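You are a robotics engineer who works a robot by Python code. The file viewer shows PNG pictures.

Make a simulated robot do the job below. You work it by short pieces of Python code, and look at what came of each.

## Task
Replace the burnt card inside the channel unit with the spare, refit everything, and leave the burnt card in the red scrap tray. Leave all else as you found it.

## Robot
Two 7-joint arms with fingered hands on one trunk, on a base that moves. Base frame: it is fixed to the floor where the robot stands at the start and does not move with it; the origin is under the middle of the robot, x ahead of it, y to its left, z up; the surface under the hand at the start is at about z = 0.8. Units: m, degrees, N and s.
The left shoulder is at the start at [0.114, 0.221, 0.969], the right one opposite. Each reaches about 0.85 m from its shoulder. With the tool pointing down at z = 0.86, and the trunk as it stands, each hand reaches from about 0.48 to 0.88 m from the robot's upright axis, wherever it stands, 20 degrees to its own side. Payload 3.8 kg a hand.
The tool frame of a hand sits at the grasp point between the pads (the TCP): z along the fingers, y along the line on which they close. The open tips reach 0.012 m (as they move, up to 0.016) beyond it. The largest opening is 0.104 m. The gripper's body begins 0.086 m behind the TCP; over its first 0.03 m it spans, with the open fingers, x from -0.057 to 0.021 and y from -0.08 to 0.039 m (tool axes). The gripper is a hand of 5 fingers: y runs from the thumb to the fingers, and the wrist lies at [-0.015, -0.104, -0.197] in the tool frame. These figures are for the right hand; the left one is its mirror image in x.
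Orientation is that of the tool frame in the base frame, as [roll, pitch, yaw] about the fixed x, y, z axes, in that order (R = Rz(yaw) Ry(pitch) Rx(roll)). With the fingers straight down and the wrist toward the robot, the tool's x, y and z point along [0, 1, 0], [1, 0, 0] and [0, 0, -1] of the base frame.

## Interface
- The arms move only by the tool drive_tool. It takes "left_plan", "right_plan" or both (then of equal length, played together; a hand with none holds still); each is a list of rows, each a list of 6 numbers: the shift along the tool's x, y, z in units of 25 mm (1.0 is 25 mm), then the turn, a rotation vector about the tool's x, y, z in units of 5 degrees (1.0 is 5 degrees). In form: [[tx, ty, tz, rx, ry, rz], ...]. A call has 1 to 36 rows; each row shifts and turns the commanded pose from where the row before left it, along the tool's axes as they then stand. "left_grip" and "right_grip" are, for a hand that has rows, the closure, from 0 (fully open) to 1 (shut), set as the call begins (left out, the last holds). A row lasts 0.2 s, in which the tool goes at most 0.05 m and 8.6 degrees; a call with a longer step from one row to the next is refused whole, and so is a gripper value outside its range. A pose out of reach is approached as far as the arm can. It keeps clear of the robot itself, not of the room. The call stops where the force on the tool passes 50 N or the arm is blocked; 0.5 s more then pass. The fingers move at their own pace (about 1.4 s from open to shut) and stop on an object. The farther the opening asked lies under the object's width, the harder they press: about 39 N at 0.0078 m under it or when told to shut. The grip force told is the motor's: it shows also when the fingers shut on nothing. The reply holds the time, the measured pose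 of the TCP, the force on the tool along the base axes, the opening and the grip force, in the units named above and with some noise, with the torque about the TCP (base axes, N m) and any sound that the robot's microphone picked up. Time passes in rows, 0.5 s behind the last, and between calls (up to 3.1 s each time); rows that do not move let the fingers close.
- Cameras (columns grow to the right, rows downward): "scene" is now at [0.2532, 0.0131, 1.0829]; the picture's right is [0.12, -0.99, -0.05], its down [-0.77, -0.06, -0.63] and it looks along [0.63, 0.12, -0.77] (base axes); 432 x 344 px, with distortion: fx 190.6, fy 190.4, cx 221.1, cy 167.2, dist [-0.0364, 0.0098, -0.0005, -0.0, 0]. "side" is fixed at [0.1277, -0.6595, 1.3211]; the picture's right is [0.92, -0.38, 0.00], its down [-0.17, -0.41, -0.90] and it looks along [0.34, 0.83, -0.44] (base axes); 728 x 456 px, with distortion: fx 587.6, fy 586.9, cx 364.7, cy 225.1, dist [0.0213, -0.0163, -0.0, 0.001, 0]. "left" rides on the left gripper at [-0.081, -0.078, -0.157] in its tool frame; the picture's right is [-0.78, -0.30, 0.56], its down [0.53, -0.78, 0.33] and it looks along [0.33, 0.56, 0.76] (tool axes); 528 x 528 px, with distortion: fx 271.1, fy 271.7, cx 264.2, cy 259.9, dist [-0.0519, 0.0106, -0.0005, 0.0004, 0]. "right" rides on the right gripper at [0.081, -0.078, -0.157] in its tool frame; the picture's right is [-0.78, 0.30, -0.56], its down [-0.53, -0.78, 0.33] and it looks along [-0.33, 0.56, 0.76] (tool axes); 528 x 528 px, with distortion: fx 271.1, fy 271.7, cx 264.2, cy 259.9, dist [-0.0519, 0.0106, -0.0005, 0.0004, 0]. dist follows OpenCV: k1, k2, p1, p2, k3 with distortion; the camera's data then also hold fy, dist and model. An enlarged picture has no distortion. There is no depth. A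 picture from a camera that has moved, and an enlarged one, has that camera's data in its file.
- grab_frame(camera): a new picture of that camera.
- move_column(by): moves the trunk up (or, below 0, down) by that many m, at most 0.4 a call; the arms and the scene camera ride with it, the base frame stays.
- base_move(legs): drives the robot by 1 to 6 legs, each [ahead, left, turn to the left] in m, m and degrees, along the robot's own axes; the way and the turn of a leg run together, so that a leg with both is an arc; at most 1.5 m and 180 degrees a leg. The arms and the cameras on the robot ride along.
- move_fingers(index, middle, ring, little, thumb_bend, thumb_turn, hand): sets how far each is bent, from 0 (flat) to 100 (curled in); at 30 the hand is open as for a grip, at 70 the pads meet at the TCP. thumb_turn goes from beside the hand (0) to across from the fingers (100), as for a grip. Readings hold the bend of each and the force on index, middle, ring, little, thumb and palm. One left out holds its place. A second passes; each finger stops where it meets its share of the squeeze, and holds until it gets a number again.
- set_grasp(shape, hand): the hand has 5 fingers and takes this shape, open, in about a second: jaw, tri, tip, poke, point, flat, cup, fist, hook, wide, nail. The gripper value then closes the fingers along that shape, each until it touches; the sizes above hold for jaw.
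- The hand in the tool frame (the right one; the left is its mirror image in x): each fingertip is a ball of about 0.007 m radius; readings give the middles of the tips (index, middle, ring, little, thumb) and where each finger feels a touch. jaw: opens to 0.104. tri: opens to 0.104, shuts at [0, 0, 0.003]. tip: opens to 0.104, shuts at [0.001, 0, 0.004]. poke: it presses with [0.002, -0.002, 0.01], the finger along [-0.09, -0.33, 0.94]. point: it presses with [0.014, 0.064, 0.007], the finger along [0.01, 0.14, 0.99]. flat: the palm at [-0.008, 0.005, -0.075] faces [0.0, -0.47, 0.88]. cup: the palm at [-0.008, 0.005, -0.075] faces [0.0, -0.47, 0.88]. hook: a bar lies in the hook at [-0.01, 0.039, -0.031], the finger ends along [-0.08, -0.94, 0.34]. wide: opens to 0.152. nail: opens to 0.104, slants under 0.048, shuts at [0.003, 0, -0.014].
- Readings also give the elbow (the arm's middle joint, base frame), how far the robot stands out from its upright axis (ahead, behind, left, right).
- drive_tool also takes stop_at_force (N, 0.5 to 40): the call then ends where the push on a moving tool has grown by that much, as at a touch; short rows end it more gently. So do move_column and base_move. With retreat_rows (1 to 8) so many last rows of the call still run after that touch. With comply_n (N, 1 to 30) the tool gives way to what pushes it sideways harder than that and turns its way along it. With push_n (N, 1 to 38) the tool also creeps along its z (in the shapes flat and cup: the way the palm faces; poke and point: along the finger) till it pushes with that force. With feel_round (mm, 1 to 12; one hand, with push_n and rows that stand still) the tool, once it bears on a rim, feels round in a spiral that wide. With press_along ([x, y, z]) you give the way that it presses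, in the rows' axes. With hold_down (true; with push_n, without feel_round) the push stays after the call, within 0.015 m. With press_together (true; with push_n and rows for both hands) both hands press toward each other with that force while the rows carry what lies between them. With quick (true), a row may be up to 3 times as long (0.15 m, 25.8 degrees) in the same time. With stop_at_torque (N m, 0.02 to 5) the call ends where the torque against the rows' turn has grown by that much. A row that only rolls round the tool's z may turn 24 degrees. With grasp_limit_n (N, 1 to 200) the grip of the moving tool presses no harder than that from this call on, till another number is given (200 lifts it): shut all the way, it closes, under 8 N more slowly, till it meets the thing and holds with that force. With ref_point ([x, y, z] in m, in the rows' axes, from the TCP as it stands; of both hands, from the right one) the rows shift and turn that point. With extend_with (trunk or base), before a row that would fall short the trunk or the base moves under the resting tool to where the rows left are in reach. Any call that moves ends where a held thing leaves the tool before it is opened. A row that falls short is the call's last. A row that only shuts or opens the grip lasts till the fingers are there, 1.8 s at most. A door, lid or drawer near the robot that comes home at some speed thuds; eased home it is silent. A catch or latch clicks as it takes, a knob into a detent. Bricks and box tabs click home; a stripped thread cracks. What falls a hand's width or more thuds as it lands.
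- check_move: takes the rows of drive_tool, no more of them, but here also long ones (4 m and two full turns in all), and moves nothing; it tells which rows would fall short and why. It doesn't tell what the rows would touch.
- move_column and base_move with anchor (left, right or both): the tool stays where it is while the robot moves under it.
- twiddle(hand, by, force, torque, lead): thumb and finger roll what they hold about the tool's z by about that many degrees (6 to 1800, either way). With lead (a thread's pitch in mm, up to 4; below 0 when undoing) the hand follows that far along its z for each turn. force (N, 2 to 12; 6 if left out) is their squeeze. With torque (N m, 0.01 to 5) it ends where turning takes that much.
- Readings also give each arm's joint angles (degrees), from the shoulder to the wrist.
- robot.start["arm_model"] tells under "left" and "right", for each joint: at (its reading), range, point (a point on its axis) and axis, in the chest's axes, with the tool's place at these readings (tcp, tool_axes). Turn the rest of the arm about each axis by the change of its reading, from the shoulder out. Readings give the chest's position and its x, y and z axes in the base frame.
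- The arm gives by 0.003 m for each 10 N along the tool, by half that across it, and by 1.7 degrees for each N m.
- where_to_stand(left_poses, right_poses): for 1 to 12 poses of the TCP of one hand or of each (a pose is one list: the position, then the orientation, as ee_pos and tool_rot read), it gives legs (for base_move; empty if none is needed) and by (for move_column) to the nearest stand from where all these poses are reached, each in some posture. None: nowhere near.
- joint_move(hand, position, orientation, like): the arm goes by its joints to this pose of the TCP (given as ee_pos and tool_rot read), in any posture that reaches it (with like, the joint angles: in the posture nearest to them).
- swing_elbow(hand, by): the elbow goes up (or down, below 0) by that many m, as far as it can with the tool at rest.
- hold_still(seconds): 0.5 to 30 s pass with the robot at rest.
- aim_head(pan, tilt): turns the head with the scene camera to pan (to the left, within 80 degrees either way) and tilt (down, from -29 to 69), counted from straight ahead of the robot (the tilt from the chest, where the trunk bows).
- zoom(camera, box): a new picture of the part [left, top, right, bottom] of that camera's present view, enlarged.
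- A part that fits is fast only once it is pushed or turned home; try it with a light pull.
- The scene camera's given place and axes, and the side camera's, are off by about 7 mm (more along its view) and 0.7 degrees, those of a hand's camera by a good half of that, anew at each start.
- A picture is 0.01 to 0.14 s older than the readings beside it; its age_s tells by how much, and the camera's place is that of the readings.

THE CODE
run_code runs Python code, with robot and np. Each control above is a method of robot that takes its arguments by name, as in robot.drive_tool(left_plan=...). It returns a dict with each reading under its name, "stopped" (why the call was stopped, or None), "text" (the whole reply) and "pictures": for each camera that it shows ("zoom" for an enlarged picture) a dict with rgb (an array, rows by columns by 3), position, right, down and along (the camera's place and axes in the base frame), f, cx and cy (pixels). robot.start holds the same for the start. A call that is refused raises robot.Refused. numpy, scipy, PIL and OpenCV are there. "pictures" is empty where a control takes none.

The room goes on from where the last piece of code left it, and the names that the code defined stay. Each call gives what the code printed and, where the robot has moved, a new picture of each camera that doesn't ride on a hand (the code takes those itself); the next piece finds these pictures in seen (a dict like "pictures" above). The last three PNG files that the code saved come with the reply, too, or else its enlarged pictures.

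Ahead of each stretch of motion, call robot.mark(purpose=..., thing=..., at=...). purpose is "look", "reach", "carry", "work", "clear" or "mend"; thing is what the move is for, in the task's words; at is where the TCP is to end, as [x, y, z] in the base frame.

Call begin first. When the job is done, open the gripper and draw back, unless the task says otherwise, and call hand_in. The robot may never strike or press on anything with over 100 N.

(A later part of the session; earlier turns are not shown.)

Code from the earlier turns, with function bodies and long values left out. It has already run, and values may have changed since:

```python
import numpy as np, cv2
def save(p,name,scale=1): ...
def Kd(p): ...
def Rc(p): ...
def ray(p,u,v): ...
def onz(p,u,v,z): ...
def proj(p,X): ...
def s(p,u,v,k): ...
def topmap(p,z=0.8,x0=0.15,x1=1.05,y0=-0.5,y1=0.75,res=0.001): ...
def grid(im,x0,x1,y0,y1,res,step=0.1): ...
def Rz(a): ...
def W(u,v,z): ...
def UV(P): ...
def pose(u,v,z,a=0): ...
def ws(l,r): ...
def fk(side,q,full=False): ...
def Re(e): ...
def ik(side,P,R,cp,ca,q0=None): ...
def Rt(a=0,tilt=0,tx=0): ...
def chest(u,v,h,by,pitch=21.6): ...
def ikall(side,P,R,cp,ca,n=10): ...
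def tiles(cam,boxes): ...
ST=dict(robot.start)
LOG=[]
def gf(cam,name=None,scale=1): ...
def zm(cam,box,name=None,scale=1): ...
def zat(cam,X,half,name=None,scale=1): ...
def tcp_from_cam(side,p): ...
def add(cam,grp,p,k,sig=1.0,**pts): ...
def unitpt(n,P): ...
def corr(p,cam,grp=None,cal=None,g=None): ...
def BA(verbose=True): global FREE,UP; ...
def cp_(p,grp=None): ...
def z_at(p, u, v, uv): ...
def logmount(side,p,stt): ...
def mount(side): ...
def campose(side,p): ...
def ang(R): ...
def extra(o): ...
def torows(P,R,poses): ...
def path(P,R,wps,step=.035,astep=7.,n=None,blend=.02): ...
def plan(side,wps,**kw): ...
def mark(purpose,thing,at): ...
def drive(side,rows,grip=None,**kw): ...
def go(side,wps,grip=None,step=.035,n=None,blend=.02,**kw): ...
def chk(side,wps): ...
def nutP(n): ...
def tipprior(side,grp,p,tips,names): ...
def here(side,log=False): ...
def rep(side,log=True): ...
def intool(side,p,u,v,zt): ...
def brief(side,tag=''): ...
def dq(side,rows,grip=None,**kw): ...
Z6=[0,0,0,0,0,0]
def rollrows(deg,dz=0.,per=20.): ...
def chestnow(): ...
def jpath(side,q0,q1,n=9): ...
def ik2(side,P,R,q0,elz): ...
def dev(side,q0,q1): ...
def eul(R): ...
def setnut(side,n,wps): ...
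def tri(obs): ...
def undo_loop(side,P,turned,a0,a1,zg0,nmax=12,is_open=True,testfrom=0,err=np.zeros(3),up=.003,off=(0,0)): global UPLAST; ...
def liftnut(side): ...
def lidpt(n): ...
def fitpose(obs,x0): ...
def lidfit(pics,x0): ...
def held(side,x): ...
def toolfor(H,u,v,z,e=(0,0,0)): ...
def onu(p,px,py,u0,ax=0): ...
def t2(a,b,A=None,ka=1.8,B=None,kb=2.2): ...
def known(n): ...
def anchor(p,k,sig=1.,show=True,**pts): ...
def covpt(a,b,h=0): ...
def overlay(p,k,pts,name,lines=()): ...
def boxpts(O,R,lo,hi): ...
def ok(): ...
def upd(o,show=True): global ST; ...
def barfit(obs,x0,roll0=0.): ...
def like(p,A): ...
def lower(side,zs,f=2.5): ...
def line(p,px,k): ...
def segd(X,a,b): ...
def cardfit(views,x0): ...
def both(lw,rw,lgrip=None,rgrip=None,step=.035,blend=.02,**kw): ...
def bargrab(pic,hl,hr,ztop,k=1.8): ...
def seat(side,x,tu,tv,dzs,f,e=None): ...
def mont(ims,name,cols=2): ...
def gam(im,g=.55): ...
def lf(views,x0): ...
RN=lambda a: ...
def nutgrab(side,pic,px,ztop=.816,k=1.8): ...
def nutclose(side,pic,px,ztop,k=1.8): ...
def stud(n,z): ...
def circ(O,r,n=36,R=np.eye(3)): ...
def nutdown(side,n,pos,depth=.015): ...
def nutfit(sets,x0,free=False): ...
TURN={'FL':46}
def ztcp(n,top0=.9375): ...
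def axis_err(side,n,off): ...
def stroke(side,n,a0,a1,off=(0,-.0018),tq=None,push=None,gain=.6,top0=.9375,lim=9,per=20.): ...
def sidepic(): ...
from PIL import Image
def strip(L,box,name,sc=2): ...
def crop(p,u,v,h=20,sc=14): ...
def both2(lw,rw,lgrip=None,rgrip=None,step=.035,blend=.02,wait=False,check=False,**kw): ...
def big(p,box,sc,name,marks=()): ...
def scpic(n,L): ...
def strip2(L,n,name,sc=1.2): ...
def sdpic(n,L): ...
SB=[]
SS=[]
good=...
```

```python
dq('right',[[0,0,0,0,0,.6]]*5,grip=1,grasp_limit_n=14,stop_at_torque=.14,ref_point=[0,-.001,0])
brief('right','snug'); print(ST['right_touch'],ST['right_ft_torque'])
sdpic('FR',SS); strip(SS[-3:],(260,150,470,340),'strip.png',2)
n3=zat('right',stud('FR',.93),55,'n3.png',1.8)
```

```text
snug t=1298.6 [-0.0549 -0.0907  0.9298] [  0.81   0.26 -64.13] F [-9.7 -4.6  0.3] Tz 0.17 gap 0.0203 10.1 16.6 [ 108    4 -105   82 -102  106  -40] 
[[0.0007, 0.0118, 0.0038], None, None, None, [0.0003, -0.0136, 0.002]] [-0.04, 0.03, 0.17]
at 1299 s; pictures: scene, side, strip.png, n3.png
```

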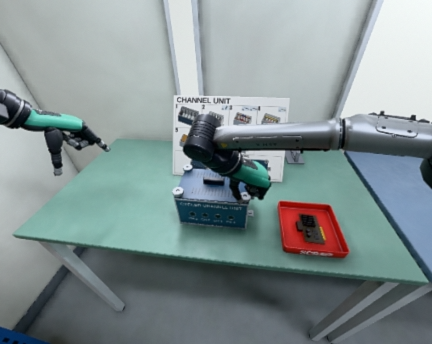

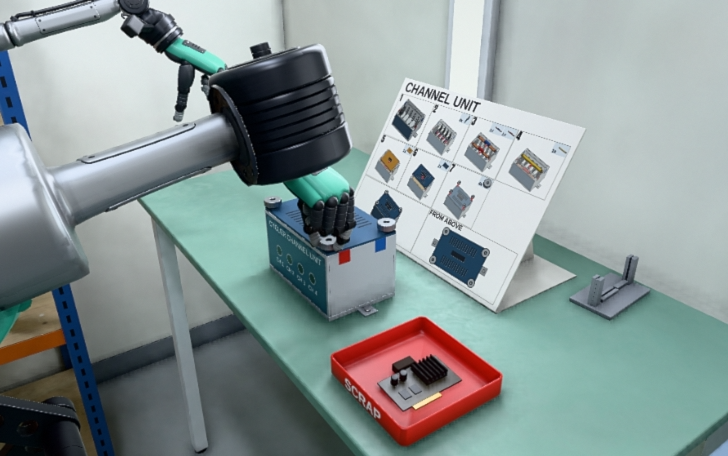

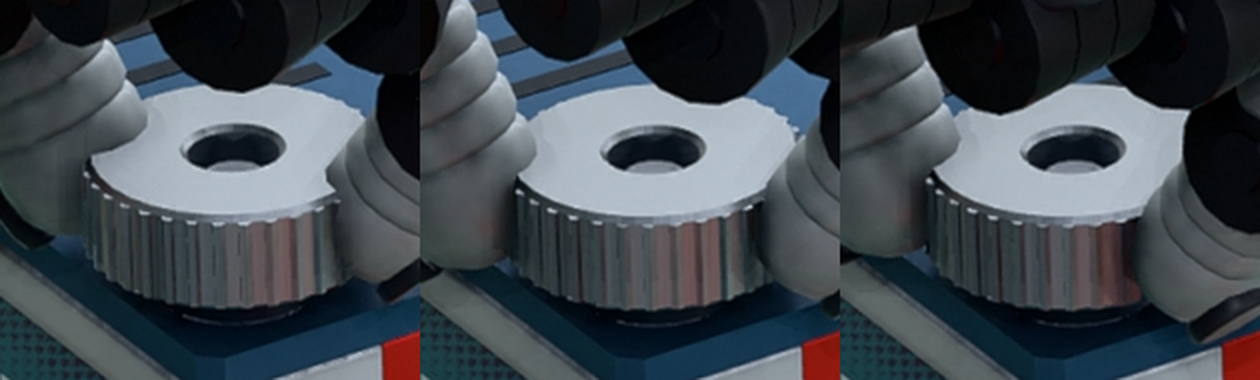

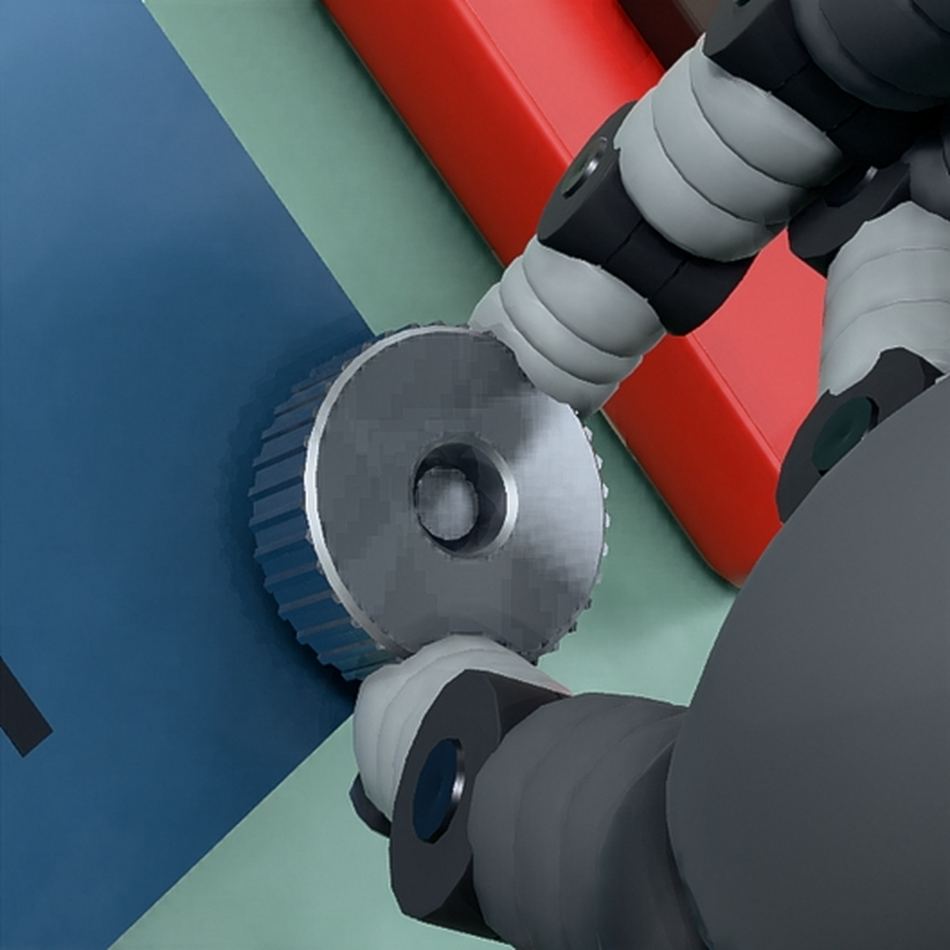

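```python
P,R=here('right'); end=W(-.07,-.34,1.04)
wps=[(P+[0,0,.045],R),(W(-.06,-.19,1.01),RN(-35)),(end,RN(0))]
poses=path(P,R,wps,step=.035); rows=torows(P,R,poses)
print(len(rows),robot.check_move(right_plan=rows)['text'])
mark('clear','thumb nut front right',end)
k=next(i for i,(p_,_) in enumerate(poses) if p_[2]>P[2]+.035)+1
dq('right',[Z6]+rows[:k],grip=.52)
assert not ST['stopped']
dq('right',rows[k:],grip=0.)
brief('right','end'); brief('left','end')
pb=zat('scene',W(0,0,.89),52,'b.png',2.6)
pa=zat('side',W(0,0,.88),80,'a.png',1.8)
pt=zat('scene',W(-.04,-.29,.81),45,'t.png',2.2)
```

```text
12 every row is in reach
right fingertips at the last pose, as now bent (base frame): [[0.416, -0.198, 1.036], [0.399, -0.21, 1.096], [0.399, -0.227, 1.103], [0.401, -0.238, 1.108], [0.383, -0.208, 1.036]]
end t=1303.6 [-0.0653 -0.3396  1.038 ] [ 0.62 -1.22 -0.08] F [0.9 0.4 0.2] Tz -0.01 gap 0.0999 0.1 0.0 [ 128   72 -107  123 -106   71 -126] 
end t=1303.6 [-0.057   0.3091  1.0195] [  0.22  -1.05 -30.19] F [-0.6 -0.8  0.2] Tz 0.03 gap 0.1002 0.0 0.0 [ 87  86 -67  98 103 -66 -20]
at 1304 s; pictures: scene, side, b.png, a.png, t.png
```

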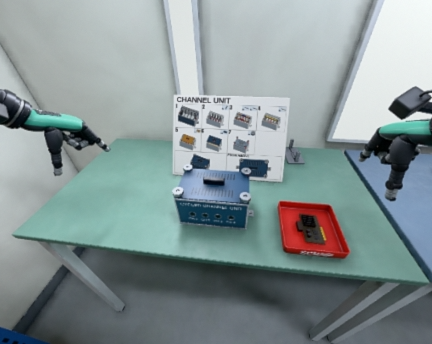

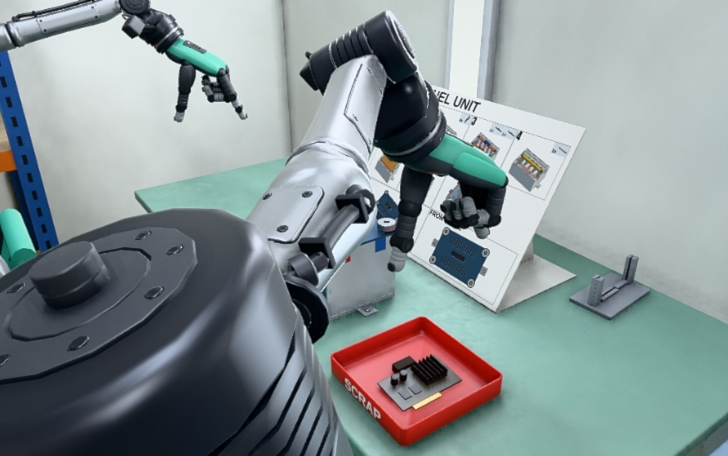

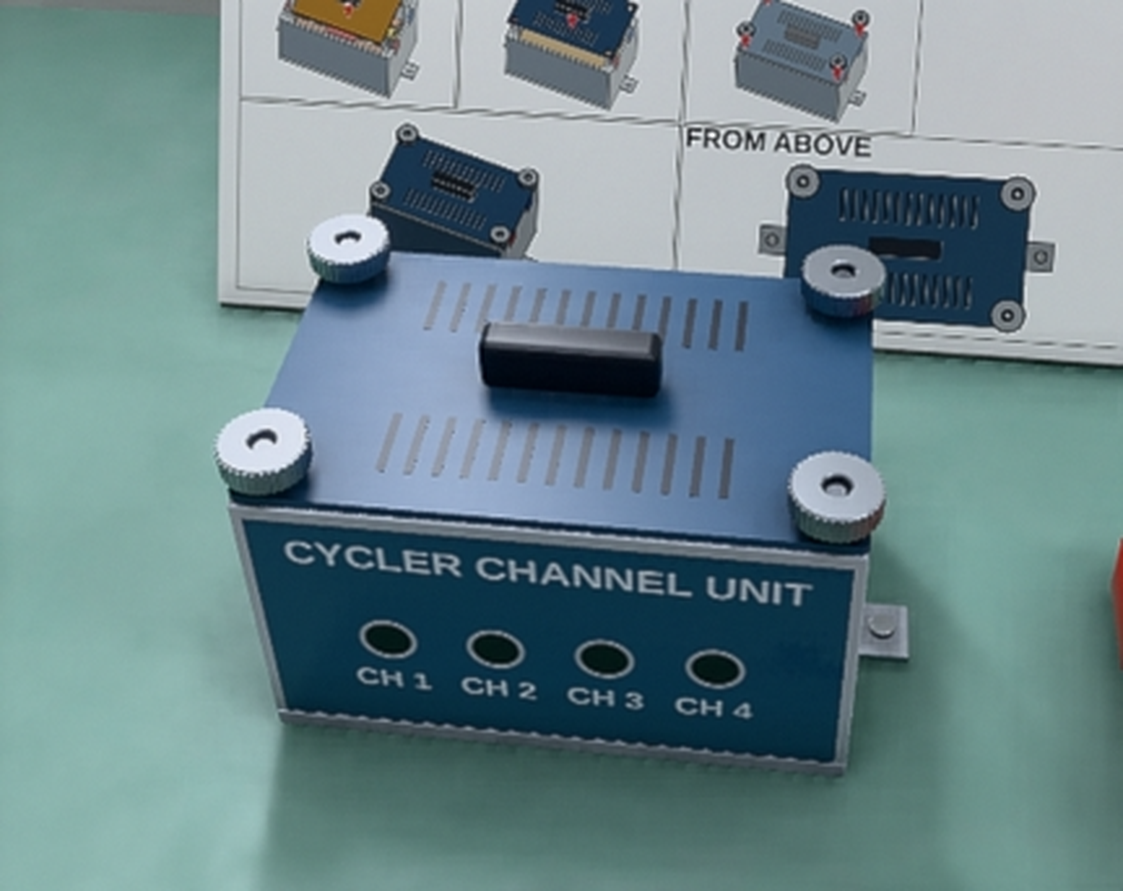

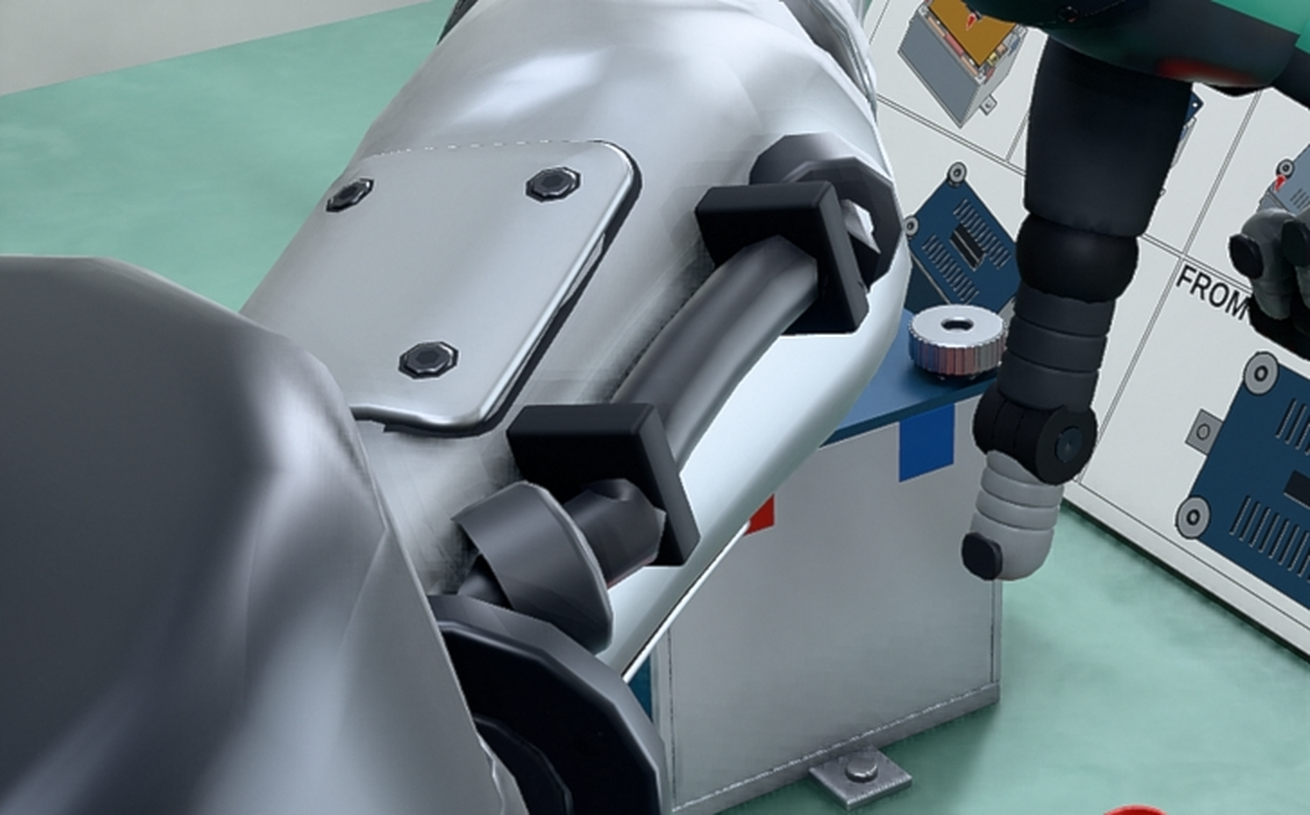

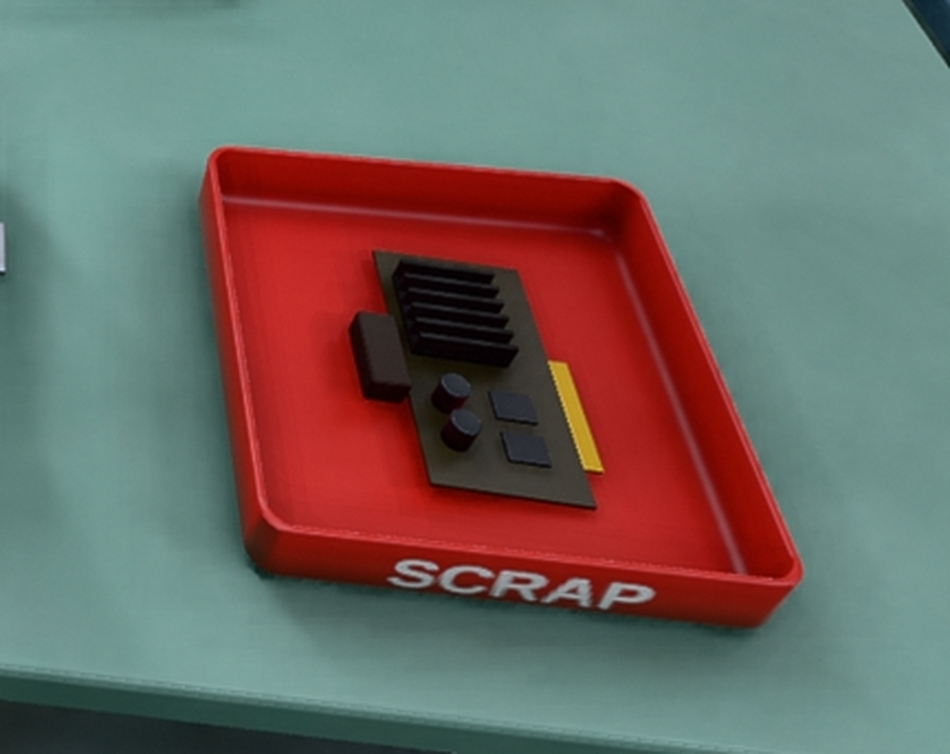

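```python
for i,o in enumerate(LOG):
    t=o.get('text','')
    L=[l for l in t.split('\n') if any(w in l.lower() for w in ('sound','heard','pop','crack','thud','click','snap'))]
    if L: print(i,o.get('clock'),L)
s0=robot.start['pictures']['side']['rgb']; s1=gf('side')['rgb']
Image.fromarray(np.hstack([s0,s1])).save('cmp.png')
Bf=cp_(pb)
for n,px in dict(FL=(261,441),BL=(347,237),BR=(842,270),FR=(836,486)).items():
    o_,r_=ray(*s(Bf,*px,2.6)); S=stud(n,0); t=((S-o_)[:2]@r_[:2])/(r_[:2]@r_[:2]); print(n,UV(o_+t*r_))
sh=zat('scene',W(.2,0,.93),70,'sheet.png',2.6)
c0=robot.start['pictures']['scene']['rgb']; Image.fromarray(np.hstack([c0,gf('scene')['rgb']])).resize((1512,602),Image.LANCZOS).save('cmp2.png')
```

```text
178 638.2 ['heard: pop, pop']
230 742.7 ['heard: snap']
249 773.5 ['heard: snap']
FL [-0.0513  0.0887  0.9317]
BL [0.0511 0.0886 0.9326]
BR [ 0.0512 -0.0876  0.9319]
FR [-0.0512 -0.0878  0.9314]
at 1304 s; pictures: cmp.png, sheet.png, cmp2.png
```

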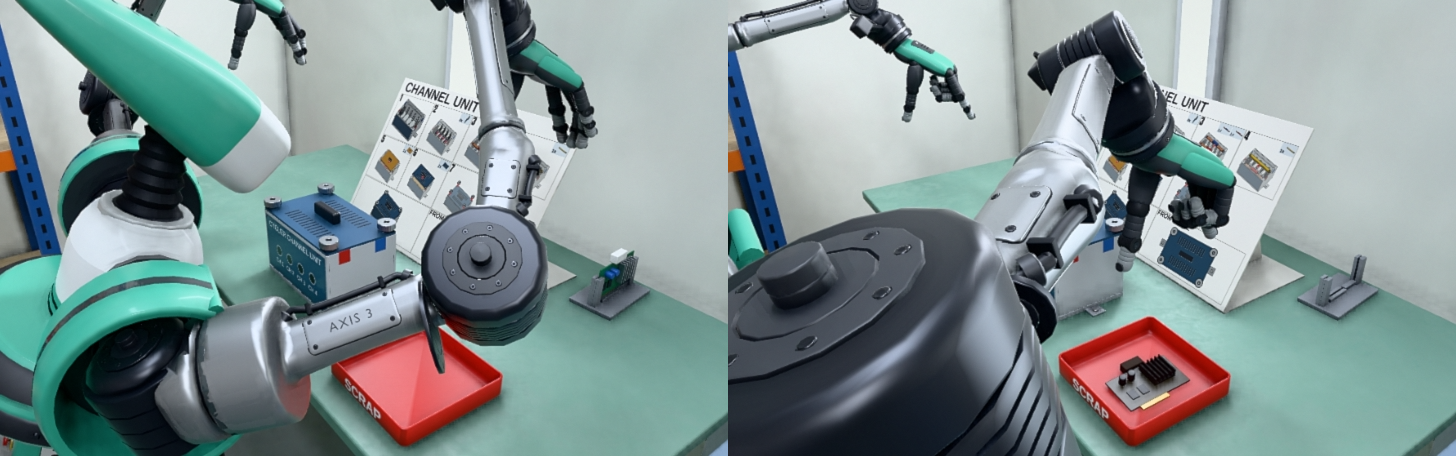

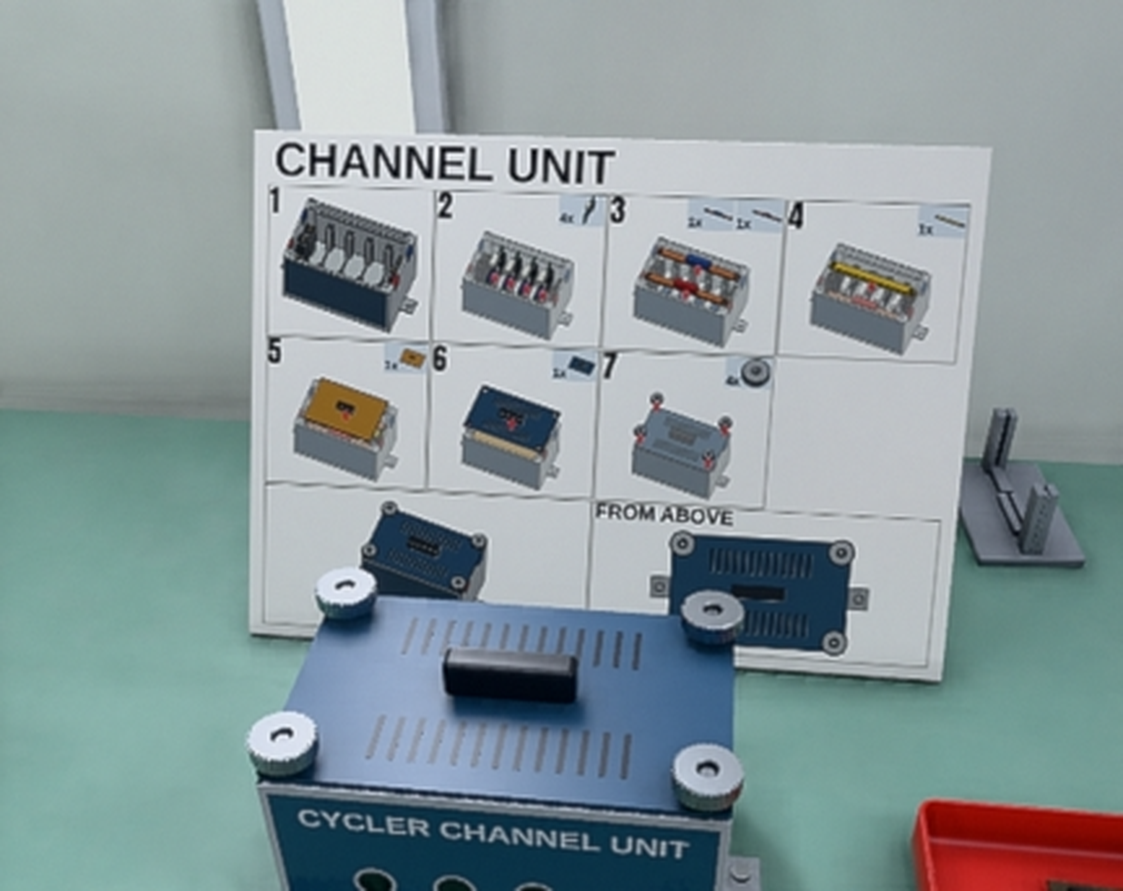

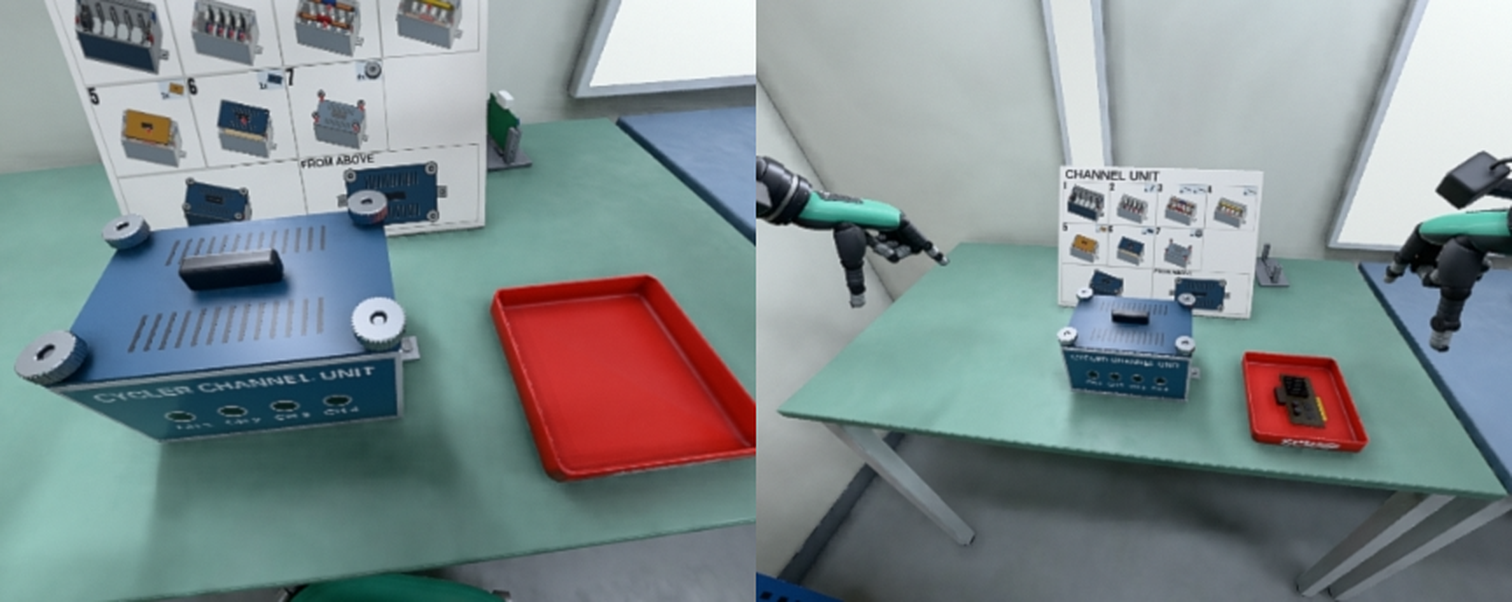

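Request:
hand_in()

```text
Handed in.
```

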